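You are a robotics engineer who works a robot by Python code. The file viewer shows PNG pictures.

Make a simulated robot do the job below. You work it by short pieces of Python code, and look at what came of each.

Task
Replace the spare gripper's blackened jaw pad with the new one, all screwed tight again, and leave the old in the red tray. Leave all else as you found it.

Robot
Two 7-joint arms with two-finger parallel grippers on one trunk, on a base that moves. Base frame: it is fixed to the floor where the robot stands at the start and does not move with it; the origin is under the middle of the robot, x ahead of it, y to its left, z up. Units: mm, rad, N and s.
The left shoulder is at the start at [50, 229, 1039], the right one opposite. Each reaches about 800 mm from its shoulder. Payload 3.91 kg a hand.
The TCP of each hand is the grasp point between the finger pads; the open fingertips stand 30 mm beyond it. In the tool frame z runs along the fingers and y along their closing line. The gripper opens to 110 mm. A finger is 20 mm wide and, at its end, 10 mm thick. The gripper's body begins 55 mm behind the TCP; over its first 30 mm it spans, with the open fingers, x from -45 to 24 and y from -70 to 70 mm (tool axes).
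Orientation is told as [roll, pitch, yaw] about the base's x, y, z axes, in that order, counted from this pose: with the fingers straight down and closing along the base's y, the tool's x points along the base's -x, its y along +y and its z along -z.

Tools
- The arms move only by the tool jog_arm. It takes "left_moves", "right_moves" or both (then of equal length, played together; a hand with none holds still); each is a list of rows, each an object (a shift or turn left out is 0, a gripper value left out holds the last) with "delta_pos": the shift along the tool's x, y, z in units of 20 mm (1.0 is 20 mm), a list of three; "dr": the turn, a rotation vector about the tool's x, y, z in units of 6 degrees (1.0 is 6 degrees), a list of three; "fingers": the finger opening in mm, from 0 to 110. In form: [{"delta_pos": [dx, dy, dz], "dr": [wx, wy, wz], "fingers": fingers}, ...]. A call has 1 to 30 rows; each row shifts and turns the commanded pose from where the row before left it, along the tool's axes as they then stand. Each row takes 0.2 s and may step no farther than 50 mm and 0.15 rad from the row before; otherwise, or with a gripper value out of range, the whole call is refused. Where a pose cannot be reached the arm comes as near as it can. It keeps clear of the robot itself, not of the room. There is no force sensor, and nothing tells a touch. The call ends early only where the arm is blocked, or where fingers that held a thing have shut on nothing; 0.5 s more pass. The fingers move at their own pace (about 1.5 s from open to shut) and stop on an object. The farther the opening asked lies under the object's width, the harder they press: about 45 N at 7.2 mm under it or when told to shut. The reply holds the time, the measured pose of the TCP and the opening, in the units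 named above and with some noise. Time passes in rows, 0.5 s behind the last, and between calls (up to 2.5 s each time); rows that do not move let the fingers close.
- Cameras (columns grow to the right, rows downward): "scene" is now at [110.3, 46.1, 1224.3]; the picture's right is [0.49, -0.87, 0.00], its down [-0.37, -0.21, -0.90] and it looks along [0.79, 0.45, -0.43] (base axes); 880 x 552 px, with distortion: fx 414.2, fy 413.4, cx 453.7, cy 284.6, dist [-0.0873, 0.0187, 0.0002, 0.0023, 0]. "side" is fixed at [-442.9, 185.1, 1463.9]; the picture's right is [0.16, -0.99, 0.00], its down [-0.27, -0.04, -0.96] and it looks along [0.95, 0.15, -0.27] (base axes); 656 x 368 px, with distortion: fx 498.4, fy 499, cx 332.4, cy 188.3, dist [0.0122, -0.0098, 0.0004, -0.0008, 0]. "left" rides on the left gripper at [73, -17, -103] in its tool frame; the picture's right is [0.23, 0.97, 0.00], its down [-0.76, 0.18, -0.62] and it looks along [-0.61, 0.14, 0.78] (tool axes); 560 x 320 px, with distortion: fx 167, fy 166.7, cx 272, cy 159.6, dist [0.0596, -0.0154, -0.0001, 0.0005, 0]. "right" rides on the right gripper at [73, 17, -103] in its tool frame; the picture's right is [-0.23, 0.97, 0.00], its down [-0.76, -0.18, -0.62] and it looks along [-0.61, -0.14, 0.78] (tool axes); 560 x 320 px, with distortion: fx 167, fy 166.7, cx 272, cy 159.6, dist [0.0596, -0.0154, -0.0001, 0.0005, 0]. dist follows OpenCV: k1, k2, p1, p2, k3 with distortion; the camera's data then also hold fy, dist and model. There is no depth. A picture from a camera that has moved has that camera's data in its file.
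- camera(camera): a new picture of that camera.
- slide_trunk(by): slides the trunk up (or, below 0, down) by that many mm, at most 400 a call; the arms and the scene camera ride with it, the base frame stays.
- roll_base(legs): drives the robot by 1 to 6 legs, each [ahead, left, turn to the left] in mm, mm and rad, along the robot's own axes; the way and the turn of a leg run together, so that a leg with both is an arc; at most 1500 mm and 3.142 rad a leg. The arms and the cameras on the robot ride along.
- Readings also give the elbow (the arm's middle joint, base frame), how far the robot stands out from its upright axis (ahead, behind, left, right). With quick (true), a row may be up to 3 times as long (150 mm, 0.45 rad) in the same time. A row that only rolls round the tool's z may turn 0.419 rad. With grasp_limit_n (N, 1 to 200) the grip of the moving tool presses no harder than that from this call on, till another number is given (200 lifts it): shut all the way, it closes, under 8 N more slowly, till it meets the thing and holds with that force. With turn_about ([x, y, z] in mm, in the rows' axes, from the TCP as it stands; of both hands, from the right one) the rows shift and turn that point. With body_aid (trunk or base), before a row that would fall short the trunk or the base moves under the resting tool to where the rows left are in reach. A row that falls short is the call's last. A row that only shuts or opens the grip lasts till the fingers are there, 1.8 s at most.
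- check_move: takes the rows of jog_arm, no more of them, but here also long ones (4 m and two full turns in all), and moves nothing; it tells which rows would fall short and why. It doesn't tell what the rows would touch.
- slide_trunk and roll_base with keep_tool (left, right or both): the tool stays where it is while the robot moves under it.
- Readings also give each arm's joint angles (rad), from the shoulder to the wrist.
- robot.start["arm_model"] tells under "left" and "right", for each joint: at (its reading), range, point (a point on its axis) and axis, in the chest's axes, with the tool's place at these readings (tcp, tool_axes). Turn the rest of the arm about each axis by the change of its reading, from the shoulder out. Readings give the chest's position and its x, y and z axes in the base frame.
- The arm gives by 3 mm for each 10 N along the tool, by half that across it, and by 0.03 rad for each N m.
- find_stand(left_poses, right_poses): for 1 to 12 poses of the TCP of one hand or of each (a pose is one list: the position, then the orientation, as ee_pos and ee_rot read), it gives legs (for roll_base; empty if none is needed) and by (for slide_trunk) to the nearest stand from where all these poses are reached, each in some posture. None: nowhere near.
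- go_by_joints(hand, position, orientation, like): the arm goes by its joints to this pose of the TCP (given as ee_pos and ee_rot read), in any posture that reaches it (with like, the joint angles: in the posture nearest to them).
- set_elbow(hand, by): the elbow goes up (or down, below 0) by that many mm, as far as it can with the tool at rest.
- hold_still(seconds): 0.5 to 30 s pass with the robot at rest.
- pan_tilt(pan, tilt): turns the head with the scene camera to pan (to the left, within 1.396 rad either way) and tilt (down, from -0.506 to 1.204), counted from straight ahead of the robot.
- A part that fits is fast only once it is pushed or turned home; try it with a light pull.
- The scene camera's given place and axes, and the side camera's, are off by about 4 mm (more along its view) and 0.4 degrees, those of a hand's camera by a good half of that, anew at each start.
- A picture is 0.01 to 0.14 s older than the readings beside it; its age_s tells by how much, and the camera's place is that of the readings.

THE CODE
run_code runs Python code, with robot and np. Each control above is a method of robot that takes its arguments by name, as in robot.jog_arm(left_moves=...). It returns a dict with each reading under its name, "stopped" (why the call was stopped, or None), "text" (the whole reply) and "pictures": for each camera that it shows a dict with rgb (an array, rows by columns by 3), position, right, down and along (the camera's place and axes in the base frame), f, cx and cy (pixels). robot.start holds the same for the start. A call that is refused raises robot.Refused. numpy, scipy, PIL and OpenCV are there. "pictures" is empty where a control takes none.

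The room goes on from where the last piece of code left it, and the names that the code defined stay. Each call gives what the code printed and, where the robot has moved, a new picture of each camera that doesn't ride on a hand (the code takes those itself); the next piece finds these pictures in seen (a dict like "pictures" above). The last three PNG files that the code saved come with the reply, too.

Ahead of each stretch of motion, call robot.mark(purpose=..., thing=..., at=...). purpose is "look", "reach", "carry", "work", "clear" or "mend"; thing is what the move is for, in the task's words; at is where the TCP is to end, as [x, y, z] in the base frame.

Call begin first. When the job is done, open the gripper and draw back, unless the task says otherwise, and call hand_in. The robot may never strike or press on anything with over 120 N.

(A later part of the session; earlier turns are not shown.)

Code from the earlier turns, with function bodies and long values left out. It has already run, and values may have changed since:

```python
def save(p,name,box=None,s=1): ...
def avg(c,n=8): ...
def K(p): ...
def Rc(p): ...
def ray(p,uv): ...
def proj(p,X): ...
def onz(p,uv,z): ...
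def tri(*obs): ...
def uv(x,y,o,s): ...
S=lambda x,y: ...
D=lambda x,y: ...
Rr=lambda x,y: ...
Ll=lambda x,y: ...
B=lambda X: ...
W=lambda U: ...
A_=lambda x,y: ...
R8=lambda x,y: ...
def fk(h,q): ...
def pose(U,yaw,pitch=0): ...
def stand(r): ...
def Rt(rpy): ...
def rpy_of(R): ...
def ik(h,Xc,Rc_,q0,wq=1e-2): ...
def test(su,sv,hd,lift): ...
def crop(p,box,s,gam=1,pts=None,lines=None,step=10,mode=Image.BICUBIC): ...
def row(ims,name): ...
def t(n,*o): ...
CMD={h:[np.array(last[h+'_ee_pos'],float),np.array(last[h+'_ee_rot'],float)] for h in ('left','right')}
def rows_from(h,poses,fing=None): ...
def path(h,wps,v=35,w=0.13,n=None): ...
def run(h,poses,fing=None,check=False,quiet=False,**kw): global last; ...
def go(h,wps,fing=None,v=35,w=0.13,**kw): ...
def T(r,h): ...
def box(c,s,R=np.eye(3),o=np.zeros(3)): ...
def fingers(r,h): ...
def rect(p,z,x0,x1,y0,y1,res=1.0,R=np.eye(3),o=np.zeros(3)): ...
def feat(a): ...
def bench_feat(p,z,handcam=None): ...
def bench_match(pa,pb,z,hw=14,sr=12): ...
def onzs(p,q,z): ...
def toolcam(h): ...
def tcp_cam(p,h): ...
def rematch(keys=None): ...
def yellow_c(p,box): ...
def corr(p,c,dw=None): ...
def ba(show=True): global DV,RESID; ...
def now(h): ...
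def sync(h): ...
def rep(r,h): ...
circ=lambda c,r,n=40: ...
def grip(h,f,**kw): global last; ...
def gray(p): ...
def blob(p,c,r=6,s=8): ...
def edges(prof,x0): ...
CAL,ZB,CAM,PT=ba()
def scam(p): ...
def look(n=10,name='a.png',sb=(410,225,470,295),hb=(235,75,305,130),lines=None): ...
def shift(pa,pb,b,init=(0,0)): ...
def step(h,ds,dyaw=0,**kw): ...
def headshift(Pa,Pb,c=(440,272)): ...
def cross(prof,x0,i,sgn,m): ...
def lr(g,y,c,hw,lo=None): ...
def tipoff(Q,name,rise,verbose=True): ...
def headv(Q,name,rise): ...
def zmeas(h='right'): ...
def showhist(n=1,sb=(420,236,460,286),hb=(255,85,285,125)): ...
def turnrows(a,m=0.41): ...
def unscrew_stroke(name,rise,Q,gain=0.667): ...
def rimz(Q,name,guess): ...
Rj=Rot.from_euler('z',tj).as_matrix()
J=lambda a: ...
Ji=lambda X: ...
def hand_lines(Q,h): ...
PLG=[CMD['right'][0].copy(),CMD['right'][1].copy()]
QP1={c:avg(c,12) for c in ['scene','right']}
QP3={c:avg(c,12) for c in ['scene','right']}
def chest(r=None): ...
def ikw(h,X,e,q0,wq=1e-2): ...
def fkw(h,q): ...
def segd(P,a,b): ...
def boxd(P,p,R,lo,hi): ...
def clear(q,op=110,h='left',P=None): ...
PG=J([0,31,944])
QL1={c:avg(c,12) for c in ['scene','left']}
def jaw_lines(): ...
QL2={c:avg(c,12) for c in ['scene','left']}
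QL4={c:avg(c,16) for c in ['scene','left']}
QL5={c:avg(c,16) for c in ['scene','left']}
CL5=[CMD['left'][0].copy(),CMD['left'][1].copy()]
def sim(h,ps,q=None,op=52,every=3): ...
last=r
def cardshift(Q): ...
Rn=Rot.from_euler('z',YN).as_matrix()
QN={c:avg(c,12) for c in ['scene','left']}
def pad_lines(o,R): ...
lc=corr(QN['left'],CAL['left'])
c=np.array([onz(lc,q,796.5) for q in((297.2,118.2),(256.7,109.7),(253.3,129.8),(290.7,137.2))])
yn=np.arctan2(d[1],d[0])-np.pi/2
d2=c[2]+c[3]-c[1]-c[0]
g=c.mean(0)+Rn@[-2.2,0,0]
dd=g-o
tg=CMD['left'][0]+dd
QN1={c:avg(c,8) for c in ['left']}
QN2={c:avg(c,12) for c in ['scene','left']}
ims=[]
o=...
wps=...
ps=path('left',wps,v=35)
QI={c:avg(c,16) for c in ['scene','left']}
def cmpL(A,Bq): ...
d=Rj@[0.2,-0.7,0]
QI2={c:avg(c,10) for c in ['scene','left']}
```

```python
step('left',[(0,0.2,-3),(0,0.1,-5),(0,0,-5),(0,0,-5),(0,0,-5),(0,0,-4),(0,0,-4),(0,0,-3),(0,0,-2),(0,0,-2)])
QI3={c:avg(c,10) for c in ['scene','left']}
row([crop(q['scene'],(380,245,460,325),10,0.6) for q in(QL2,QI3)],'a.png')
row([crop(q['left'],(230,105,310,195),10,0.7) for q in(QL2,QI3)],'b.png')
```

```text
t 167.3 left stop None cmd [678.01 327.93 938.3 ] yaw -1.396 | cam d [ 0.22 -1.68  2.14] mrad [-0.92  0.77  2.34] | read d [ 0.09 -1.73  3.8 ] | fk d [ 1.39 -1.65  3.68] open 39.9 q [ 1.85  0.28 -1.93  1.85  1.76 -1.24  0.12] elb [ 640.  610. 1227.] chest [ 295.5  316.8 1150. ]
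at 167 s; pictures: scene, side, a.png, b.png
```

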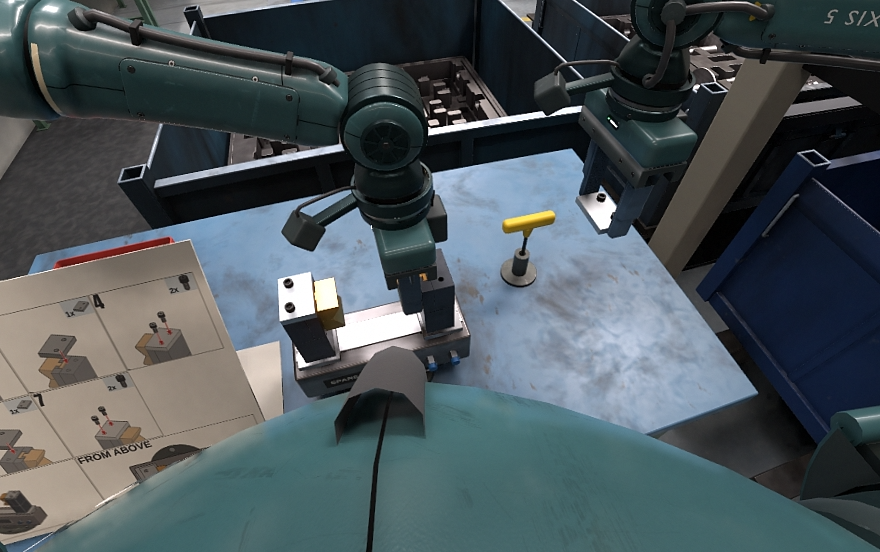

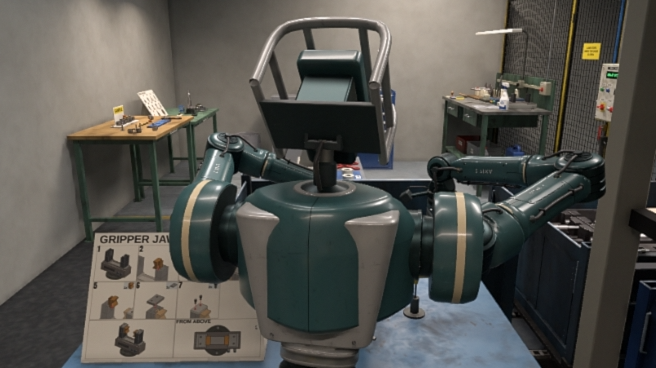

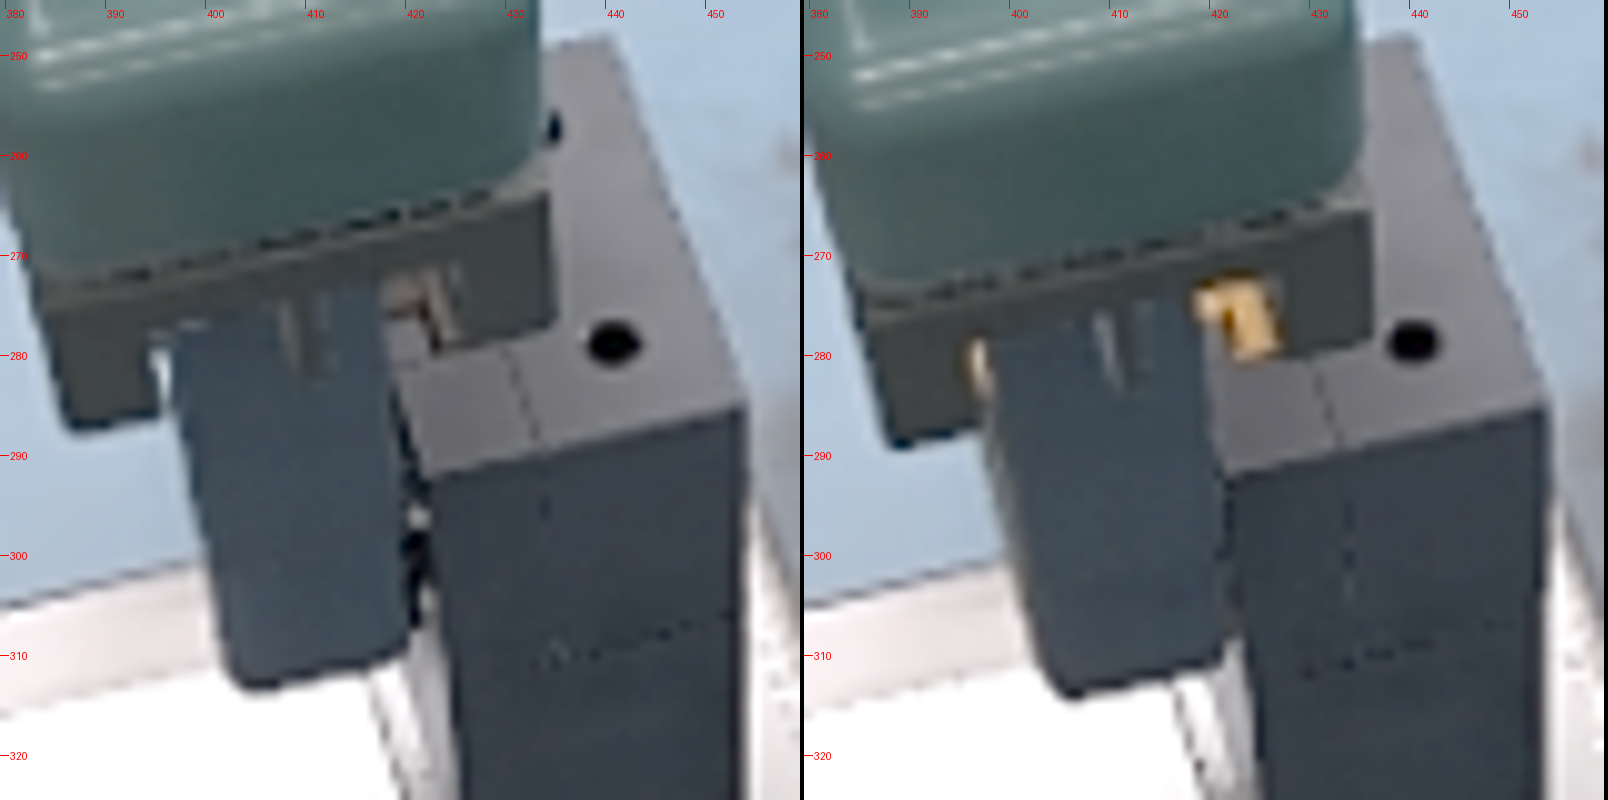

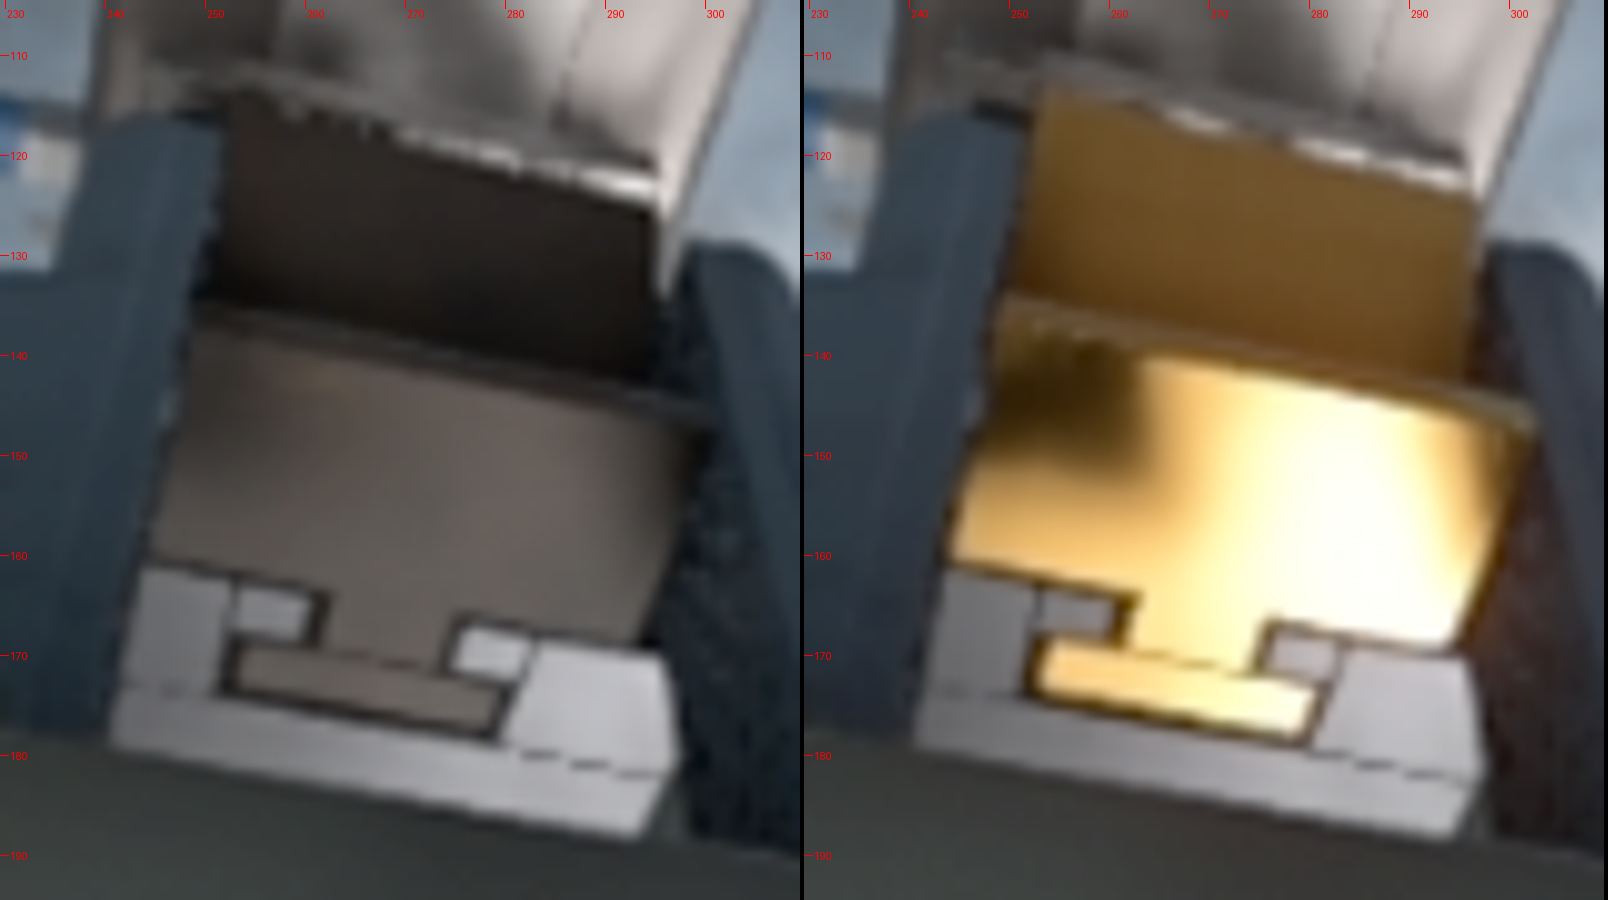

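```python
step('left',[(0,0,-2),(0,0,0)]);z1=zmeas('left')
step('left',[(0,0,3),(0,0,3),(0,0,1.2)]);z2=zmeas('left');print(z1,z2)
QI4={c:avg(c,10) for c in ['scene','left']}
print(shift(QI3['left'],QI4['left'],(283,172,299,186)),shift(QI3['left'],QI4['left'],(250,108,299,128)))
row([crop(q['left'],(230,105,310,195),10,0.7) for q in(QI3,QI4)],'b.png')
```

```text
t 167.8 left stop None cmd [678.01 327.93 936.3 ] yaw -1.396 | cam d [ 0.22 -1.66  4.13] mrad [-1.84  0.07  2.75] | read d [ 0.09 -1.73  5.8 ] | fk d [ 0.72 -1.65  5.26] open 39.9 q [ 1.85  0.28 -1.93  1.85  1.76 -1.24  0.12] elb [ 641.  609. 1227.] chest [ 294.8  316.8 1150.1]
t 168.7 left stop None cmd [678.01 327.93 943.5 ] yaw -1.396 | cam d [ 0.25 -0.62 -1.76] mrad [1.94 0.82 4.35] | read d [0.99 0.07 0.3 ] | fk d [ 0.63 -1.27  1.05] open 39.9 q [ 1.87  0.27 -1.94  1.86  1.78 -1.23  0.11] elb [ 638.  607. 1231.] chest [ 295.6  317.3 1150.7]
941.3613064254085 943.3655998741812
[-0.13 -0.74] [-0.02 -0.15]
at 169 s; pictures: scene, side, b.png
```

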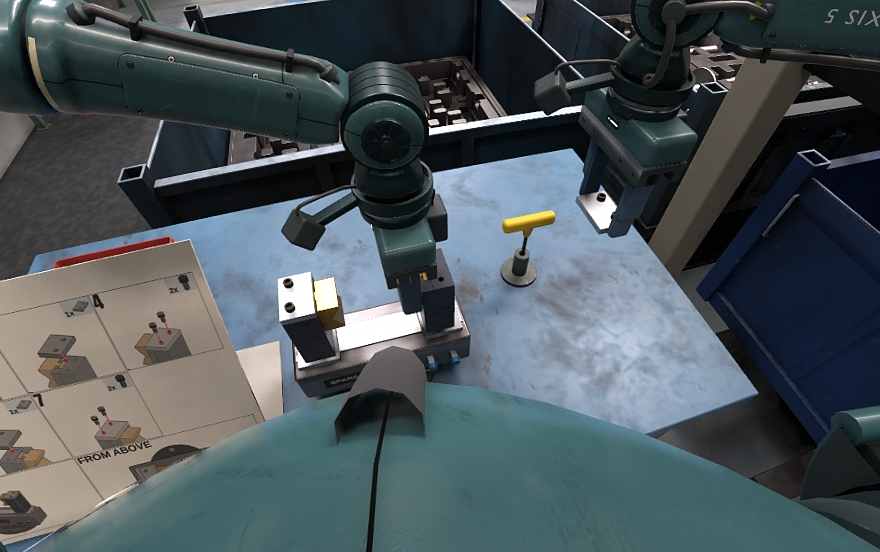

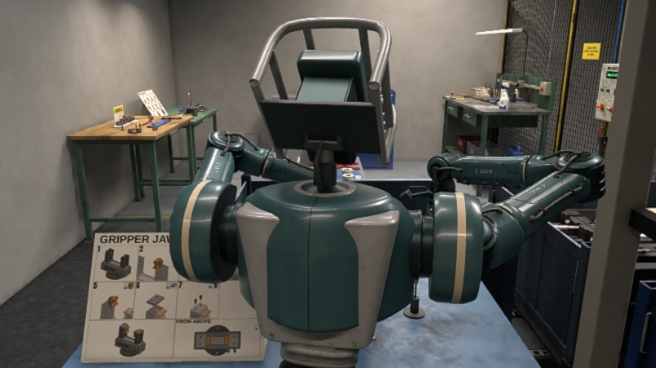

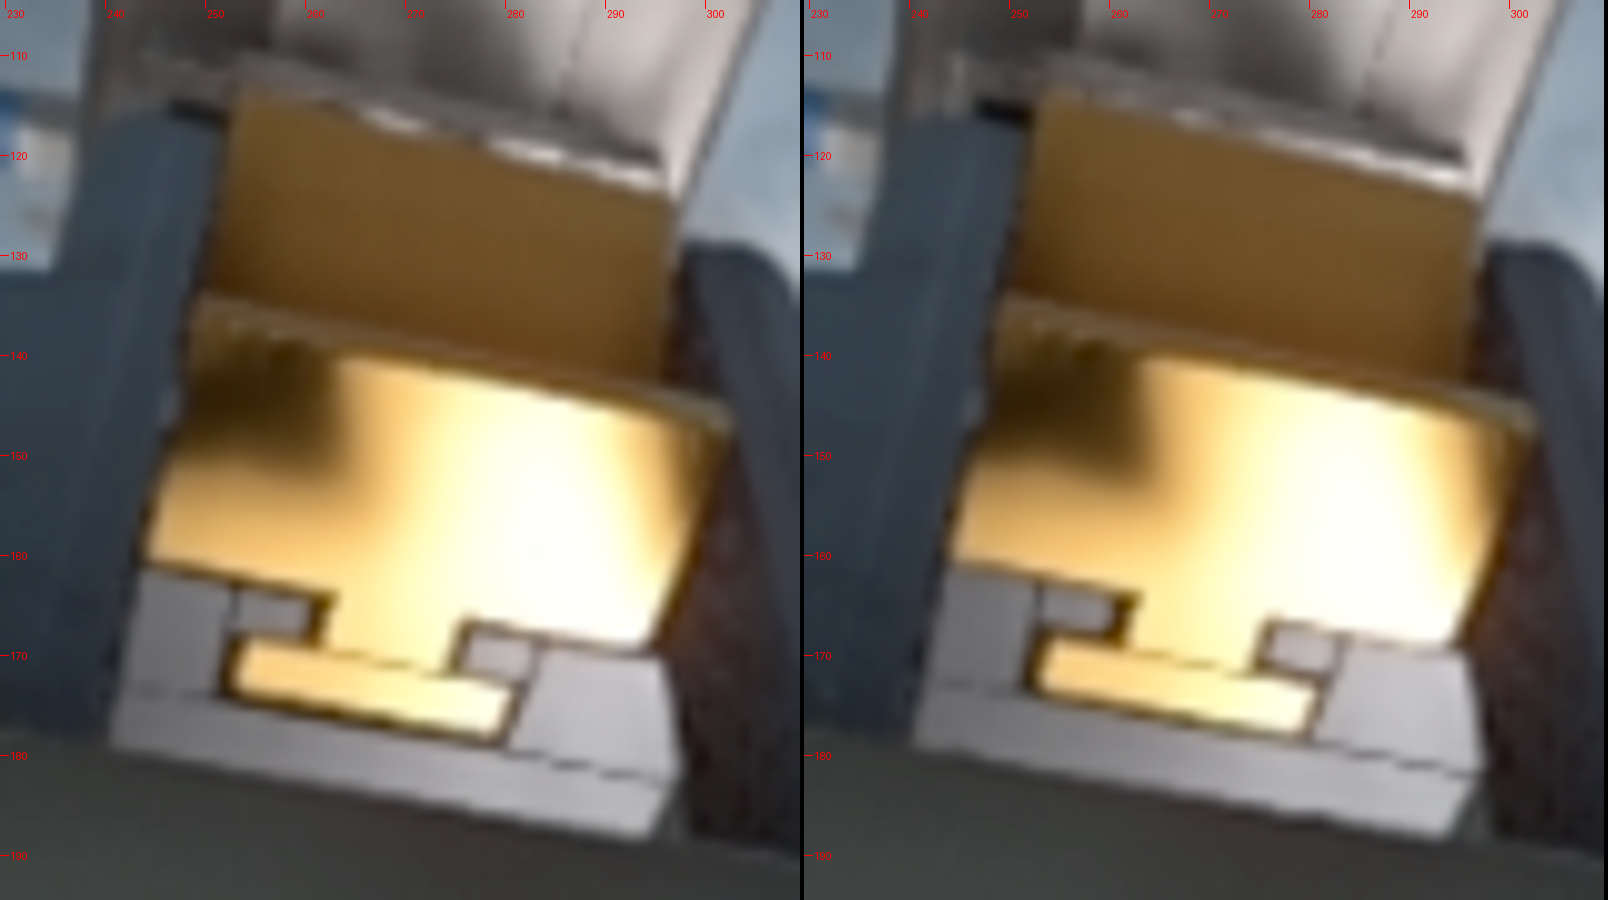

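```python
step('left',[(0,0,-3),(0,0,-2.5),(0,0,-1.5),(0,0,0),(0,0,3.5)])
LP=J([40,265,1140])
robot.mark(purpose='clear',thing='new jaw pad',at=LP.tolist())
grip('left',56)
go('left',[(CMD['left'][0]+[0,0,55],None)],v=20)
QI5={c:avg(c,12) for c in ['scene','left']}
row([crop(corr(q['left'],CAL['left']),(225,85,305,175),10,0.6) for q in(QL1,QI5)],'b.png')
def run2(pl,pr,fl=None,fr=None):
    global last
    r=robot.jog_arm(left_moves=rows_from('left',pl,fl),right_moves=rows_from('right',pr,fr));last=r
    CMD['left']=[pl[-1][0].copy(),pl[-1][1].copy()];CMD['right']=[pr[-1][0].copy(),pr[-1][1].copy()];rep(r,'left');rep(r,'right');return r
```

```text
t 169.9 left stop None cmd [678.01 327.93 940.  ] yaw -1.396 | cam d [ 0.71 -0.68  1.33] mrad [-0.05 -0.98  2.5 ] | read d [ 1.39 -1.03  1.9 ] | fk d [ 0.61 -1.49  2.83] open 39.9 q [ 1.86  0.27 -1.94  1.86  1.77 -1.23  0.12] elb [ 639.  609. 1228.] chest [ 295.5  317.4 1150.6]
t 170.5 left stop None cmd [678.01 327.93 940.  ] yaw -1.396 | cam d [ 0.08 -0.31 -0.3 ] mrad [ 0.25 -0.56  4.12] | read d [-0.81  0.27 -0.1 ] | fk d [0.34 0.55 1.74] open 55.9 q [ 1.86  0.28 -1.94  1.86  1.77 -1.22  0.12] elb [ 642.  610. 1230.] chest [ 295.4  317.7 1150.7]
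t 171.7 left stop None cmd [678.01 327.93 995.  ] yaw -1.396 | cam d [-0.48  0.32  0.44] mrad [ 1.02 -0.28  2.2 ] | read d [ 0.99 -0.63  1.2 ] | fk d [0.81 0.83 1.83] open 55.9 q [ 1.94  0.3  -1.85  1.85  1.87 -1.33  0.08] elb [ 630.  618. 1254.] chest [ 295.4  317.7 1150.7]
at 172 s; pictures: scene, side, b.png
```

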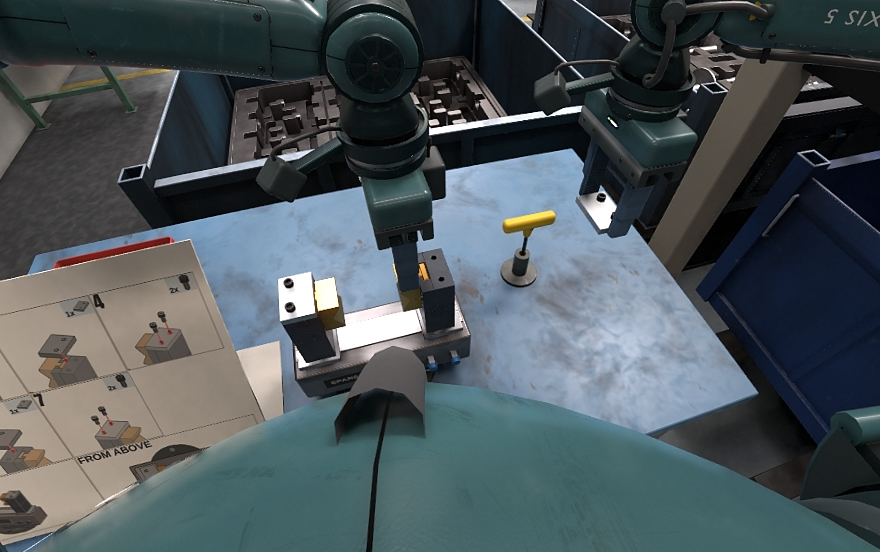

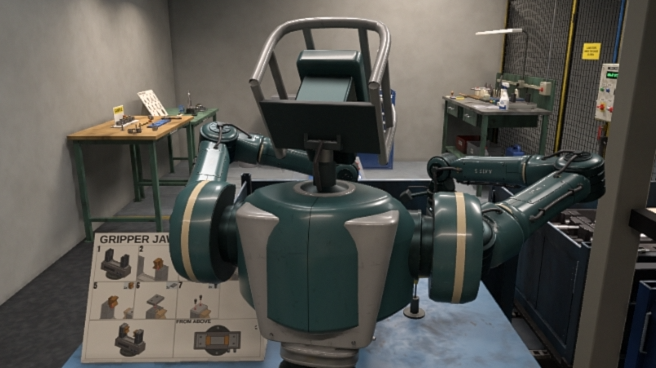

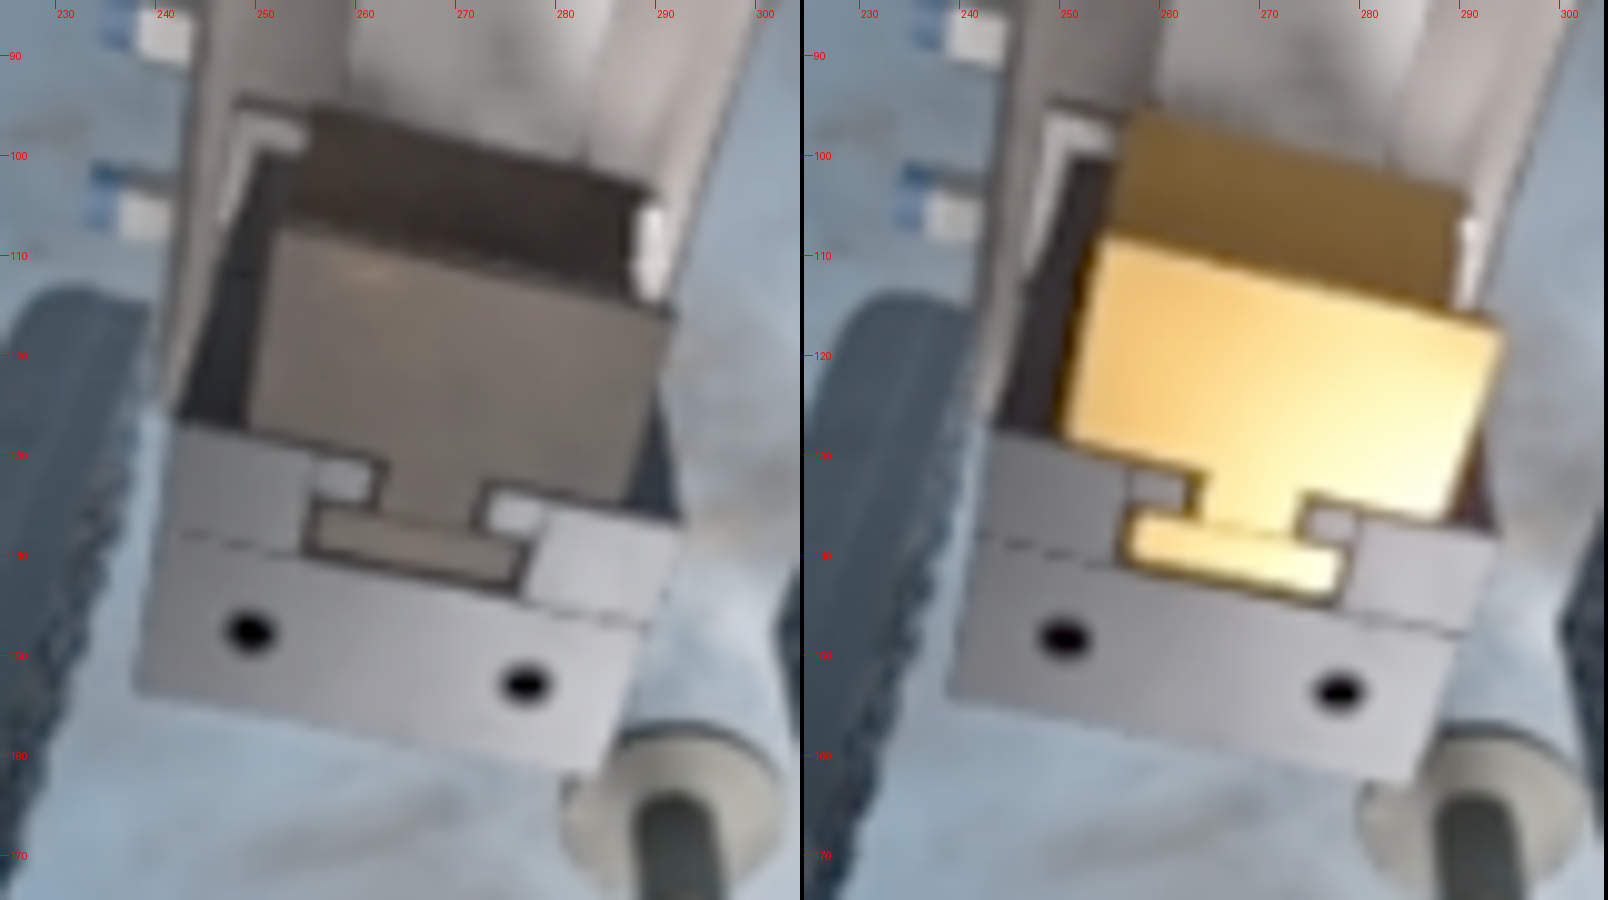

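```python
robot.mark(purpose='carry',thing='cap plate with its screws onto the jaw',at=PLG[0].tolist())
n=16
pl=path('left',[(J([5,70,1080]),None),(J([25,180,1130]),None),(LP,None)],v=35,n=12);pl+=[pl[-1]]*(n-12)
pr=path('right',[(PLG[0]+[3,-18,36],None),(PLG[0]+[0,0,20.5],PLG[1])],v=25,n=13);pr=[(CMD['right'][0].copy(),CMD['right'][1].copy())]*(n-13)+pr
sim('left',pl[:12],op=56,every=2)
print([round(float(Ji(a[0])[1]-Ji(b[0])[1])) for a,b in zip(pl,pr)])
run2(pl,pr)
Q={c:avg(c,16) for c in ['scene','right']}
def cmpR(A,Bq,sb=(395,215,470,310),hb=(215,65,325,175)):
    jw=shift(A['scene'],Bq['scene'],(415,310,470,345))
    print('jaw',jw,'plate+finger',shift(A['scene'],Bq['scene'],(404,215,460,258))-jw,'| hand: jaw foot',shift(A['right'],Bq['right'],(284,66,305,100)),'nipple',shift(A['right'],Bq['right'],(226,50,240,82)),'plate in hand',shift(A['right'],Bq['right'],(245,130,298,152)))
    row([crop(q['scene'],sb,10,0.6) for q in(A,Bq)],'a.png');row([crop(q['right'],hb,7,0.7) for q in(A,Bq)],'b.png')
cmpR(QP3,Q)
```

```text
0 [ 725.  206. 1006.] -1.4 [ 1.95  0.31 -1.83  1.86  1.89 -1.34  0.07] 0.0 elb [ 729.  500. 1258.] [179. 164. 165. 103. 178.]
2 [ 728.  226. 1057.] -1.4 [ 2.03  0.39 -1.77  1.87  1.98 -1.44  0.02] 0.0 elb [ 717.  525. 1279.] [198. 187. 198. 133. 158.]
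4 [ 735.  263. 1096.] -1.4 [ 2.1   0.5  -1.73  1.89  2.04 -1.53 -0.05] 0.0 elb [ 703.  562. 1289.] [211. 200. 222. 161. 129.]
6 [ 745.  320. 1122.] -1.4 [ 2.15  0.68 -1.72  1.93  2.06 -1.62 -0.16] 0.0 elb [ 682.  613. 1287.] [217. 203. 233. 159.  95.]
8 [ 756.  379. 1135.] -1.4 [ 2.18  0.85 -1.72  1.95  2.06 -1.71 -0.28] 0.0 elb [ 658.  659. 1274.] [217. 199. 228. 165.  83.]
10 [ 765.  429. 1140.] -1.4 [ 2.2   0.98 -1.73  1.95  2.03 -1.78 -0.4 ] 0.0 elb [ 635.  691. 1259.] [215. 195. 222. 171.  89.]
11 [ 767.  438. 1140.] -1.4 [ 2.2   1.01 -1.73  1.94  2.02 -1.79 -0.42] 0.0 elb [ 632.  696. 1256.] [214. 194. 221. 171.  89.]
[228, 235, 248, 257, 262, 269, 279, 290, 300, 312, 316, 308, 292, 276, 267, 263]
t 175.2 left stop None cmd [ 678.3   565.68 1140.  ] yaw -1.396 | cam d [-0.91  1.03 -0.69] mrad [ 0.2  -0.69  3.83] | read d [ 0.7  -1.08 -0.8 ] | fk d [ 0.3  -0.57  0.41] open 55.9 q [ 2.22  1.   -1.75  1.94  2.03 -1.78 -0.42] elb [ 501.  795. 1259.] chest [ 295.4  317.8 1150.6]
t 175.2 right stop None cmd [683.52 299.44 994.3 ] yaw -1.404 | cam d [ 0.6  -1.48  4.37] mrad [-4.97 -0.85  4.88] | read d [ 0.08 -0.54  4.4 ] | fk d [ 0.46 -1.58  4.96] open 55.9 q [ 1.92  0.31 -1.82  1.84 -1.28  1.36 -0.3 ] elb [ 627.   12. 1247.] chest [ 295.4  317.8 1150.6]
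jaw [-0.   0.4] plate+finger [ 0.08 -1.12] | hand: jaw foot [ 0.25 -0.31] nipple [ 0.37 -0.27] plate in hand [-0.01  0.02]
at 175 s; pictures: scene, side, a.png, b.png
```

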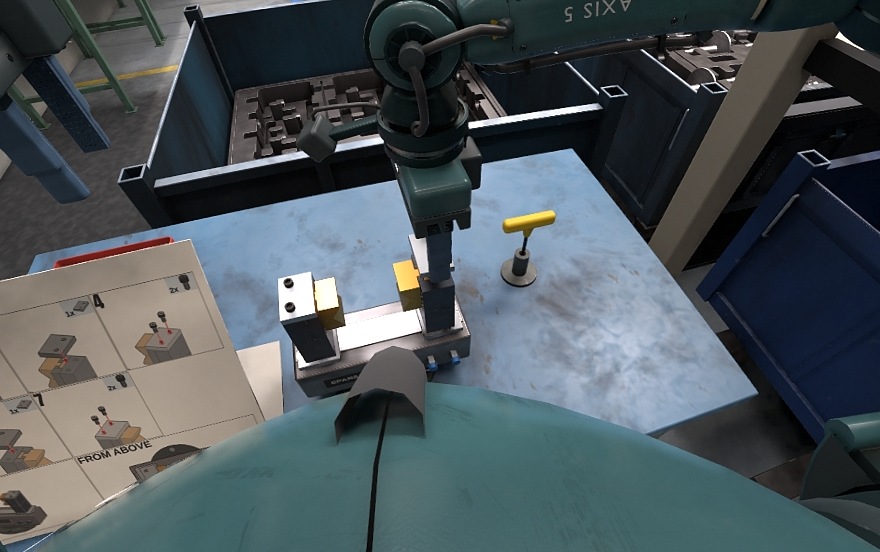

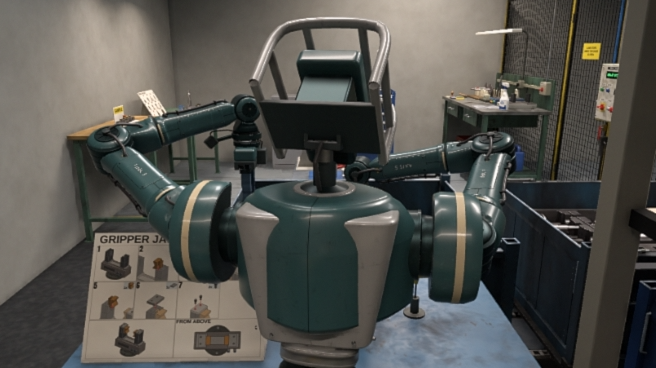

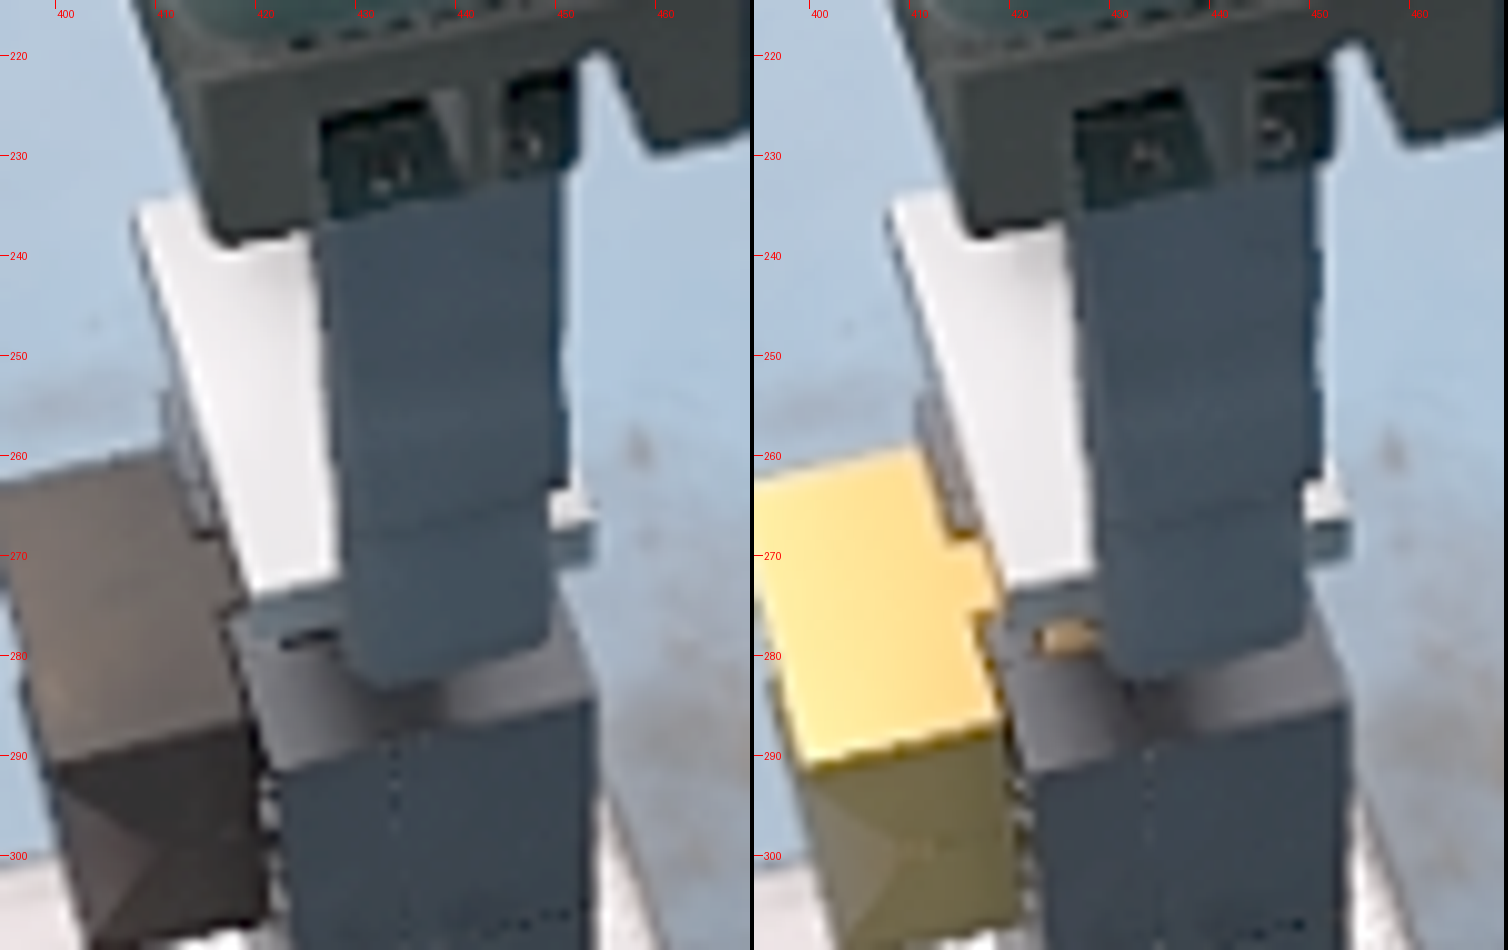

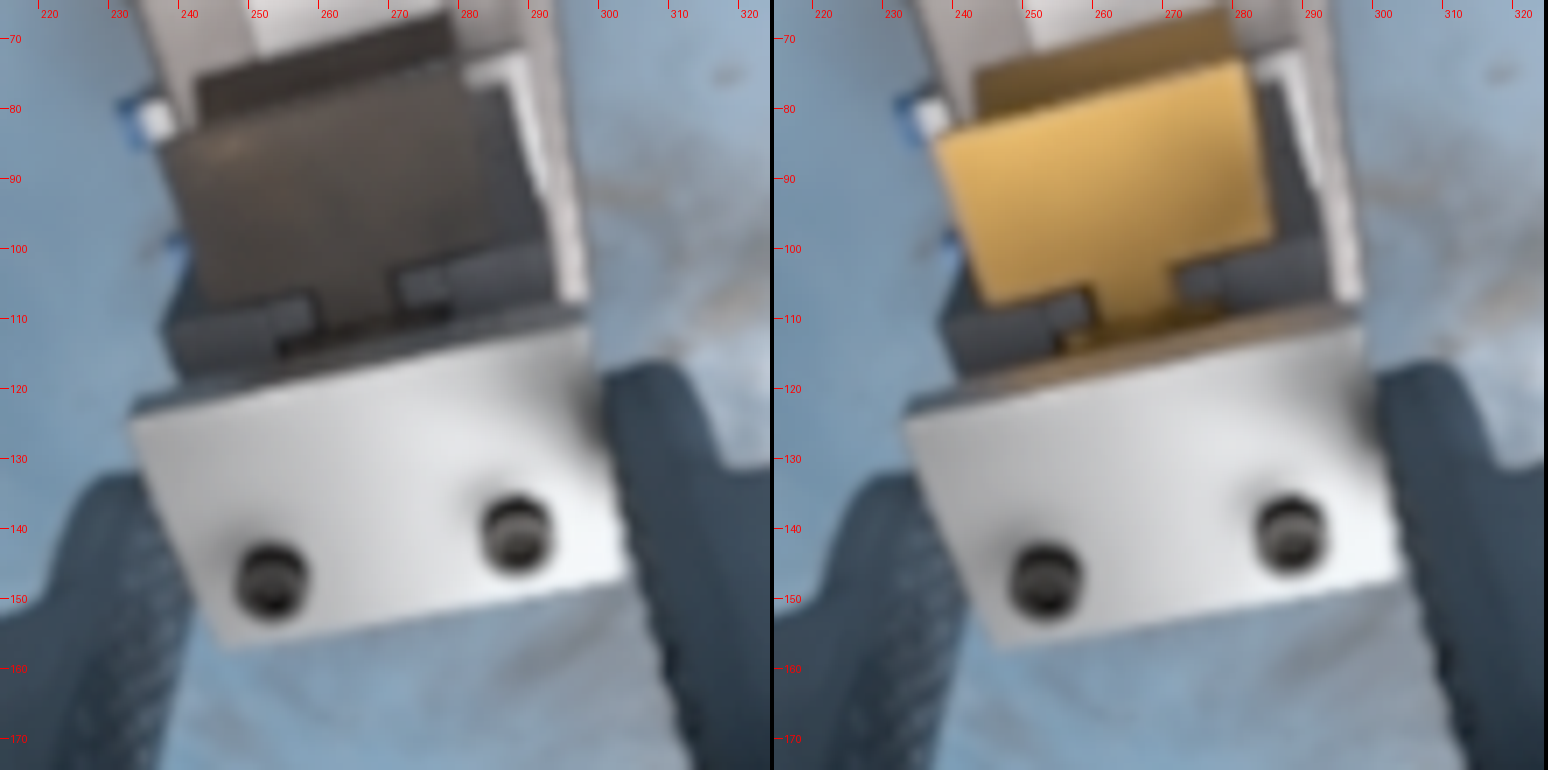

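```python
d=Rj@[0.2,0,0]
step('right',[(d[0],d[1],-3),(0,0,-4.5),(0,0,-4.5),(0,0,-3.5),(0,0,-3),(0,0,-2)])
Q={c:avg(c,16) for c in ['scene','right']}
def cmpR(A,Bq,sb=(395,225,470,310),hb=(215,75,325,175)):
    jw=shift(A['scene'],Bq['scene'],(415,310,470,345));jw2=shift(A['scene'],Bq['scene'],(270,265,315,330))
    print('jaw',jw,jw2,'plate+finger',shift(A['scene'],Bq['scene'],(408,235,460,258))-jw,'lower',shift(A['scene'],Bq['scene'],(423,270,460,286))-jw,'| hand: jaw foot',shift(A['right'],Bq['right'],(287,70,305,100)),'nipple',shift(A['right'],Bq['right'],(224,55,238,88)),'plate in hand',shift(A['right'],Bq['right'],(238,150,248,162)),'screws',shift(A['right'],Bq['right'],(246,146,261,157)),shift(A['right'],Bq['right'],(281,139,297,150)))
    row([crop(q['scene'],sb,10,0.6) for q in(A,Bq)],'a.png');row([crop(q['right'],hb,7,0.7) for q in(A,Bq)],'b.png')
cmpR(QP1,Q)
```

```text
t 176.7 right stop None cmd [683.72 299.47 973.8 ] yaw -1.404 | cam d [ 1.37 -0.96  1.73] mrad [-4.39  0.76  6.66] | read d [ 0.08 -2.47  2.5 ] | fk d [ 0.68 -1.71  3.86] open 55.9 q [ 1.88  0.3  -1.85  1.84 -1.33  1.32 -0.29] elb [ 631.   10. 1235.] chest [ 295.4  317.7 1150.6]
jaw [0.01 0.42] [0.27 0.46] plate+finger [-1.31 -0.7 ] lower [-1.19 -0.72] | hand: jaw foot [-0.33  1.03] nipple [0.12 0.66] plate in hand [-0.23  0.62] screws [-0.34  0.52] [-0.82  0.33]
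at 177 s; pictures: scene, side, a.png, b.png
```

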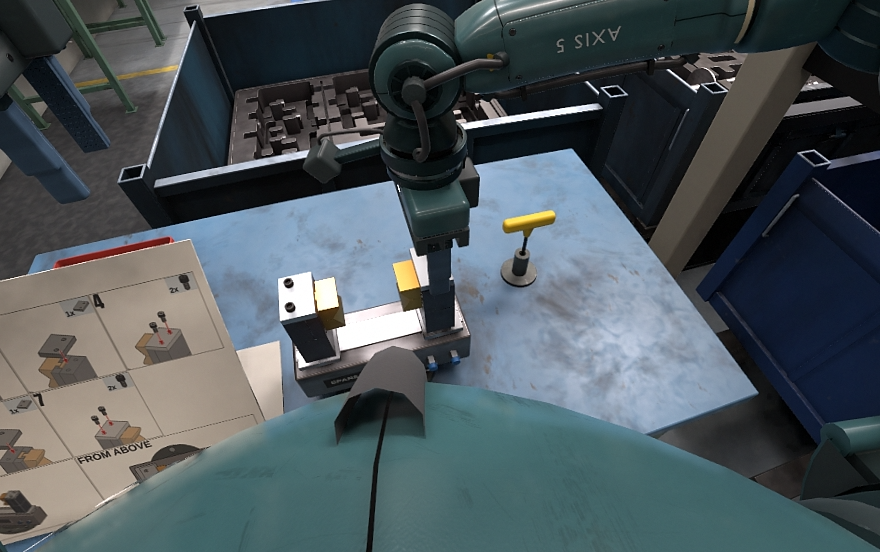

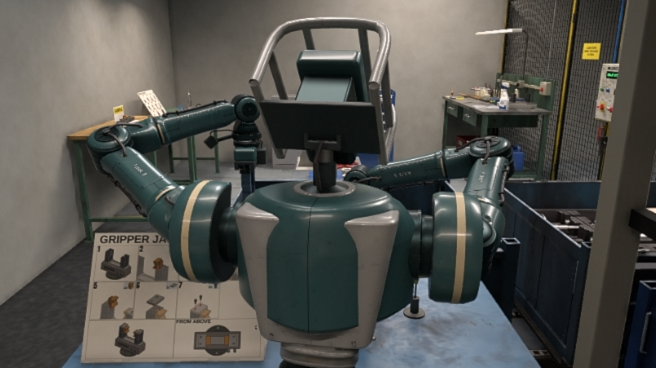

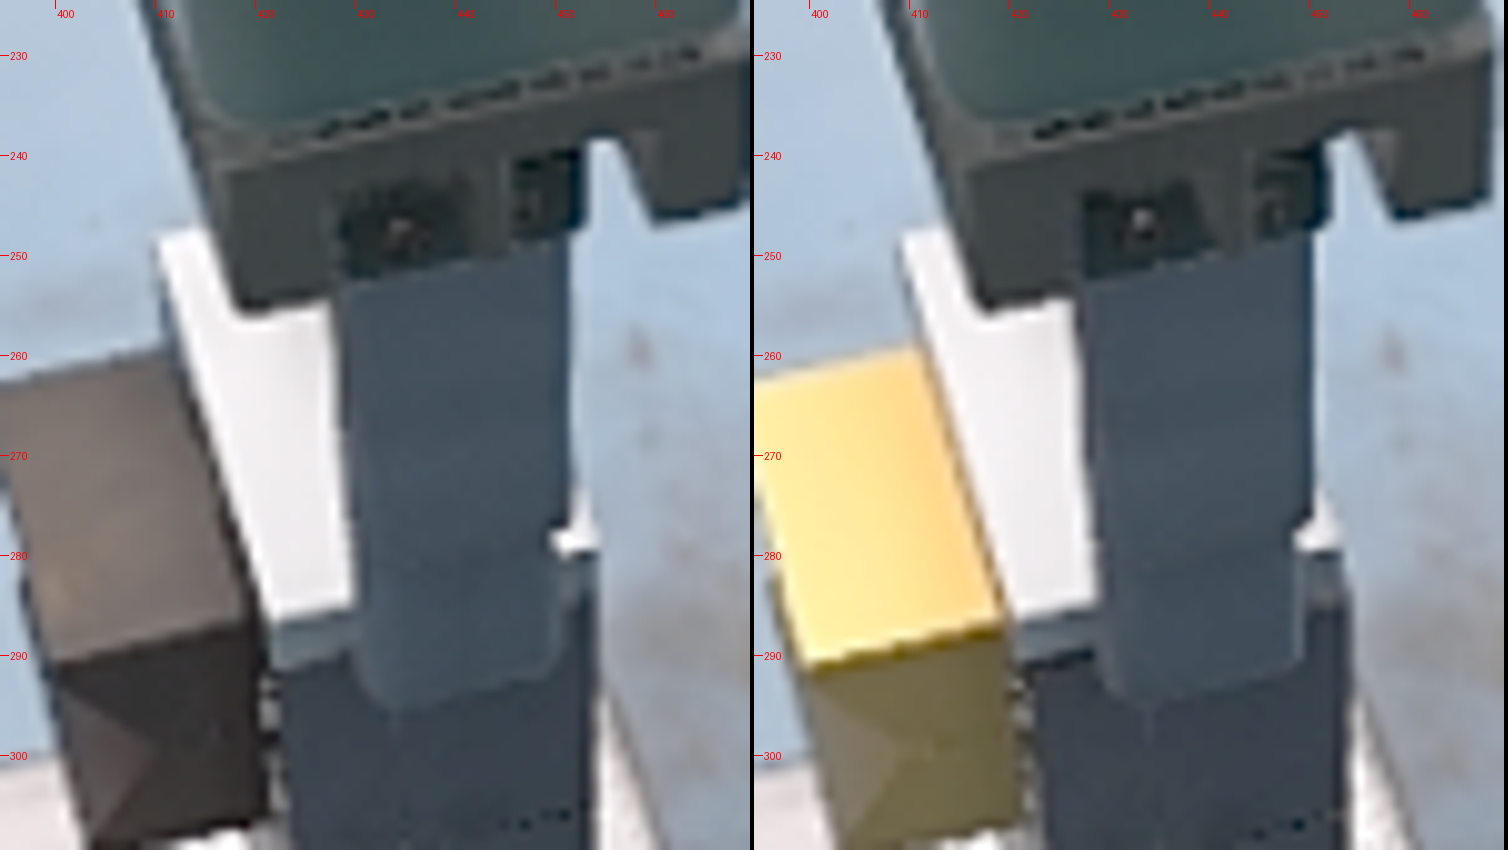

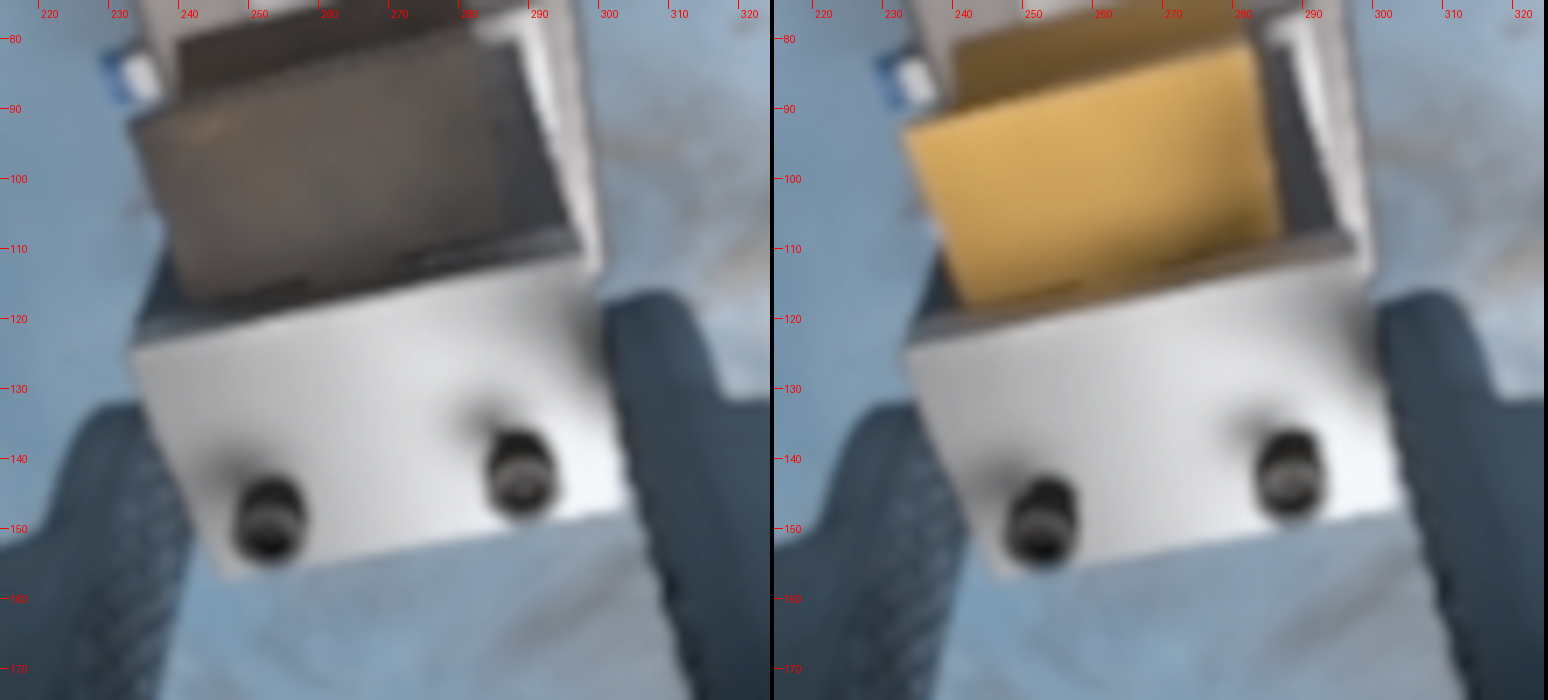

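```python
d=Rj@[-0.35,-1.2,0]
step('right',[(d[0],d[1],0)])
Q={c:avg(c,16) for c in ['scene','right']};cmpR(QP1,Q)
```

```text
t 177.1 right stop None cmd [683.58 298.23 973.8 ] yaw -1.404 | cam d [ 2.2  -1.83  4.04] mrad [-4.53 -0.08  6.7 ] | read d [ 0.82 -1.83  3.6 ] | fk d [ 0.72 -1.45  4.63] open 55.9 q [ 1.88  0.31 -1.85  1.84 -1.33  1.33 -0.29] elb [ 630.   10. 1238.] chest [ 295.4  317.7 1150.6]
jaw [0.08 0.42] [0.3  0.49] plate+finger [-0.77 -0.46] lower [-0.66 -0.47] | hand: jaw foot [-0.28  0.47] nipple [0.01 0.27] plate in hand [-0.16  0.4 ] screws [-0.35  0.17] [-0.75 -0.13]
at 177 s; pictures: scene, side, a.png, b.png
```

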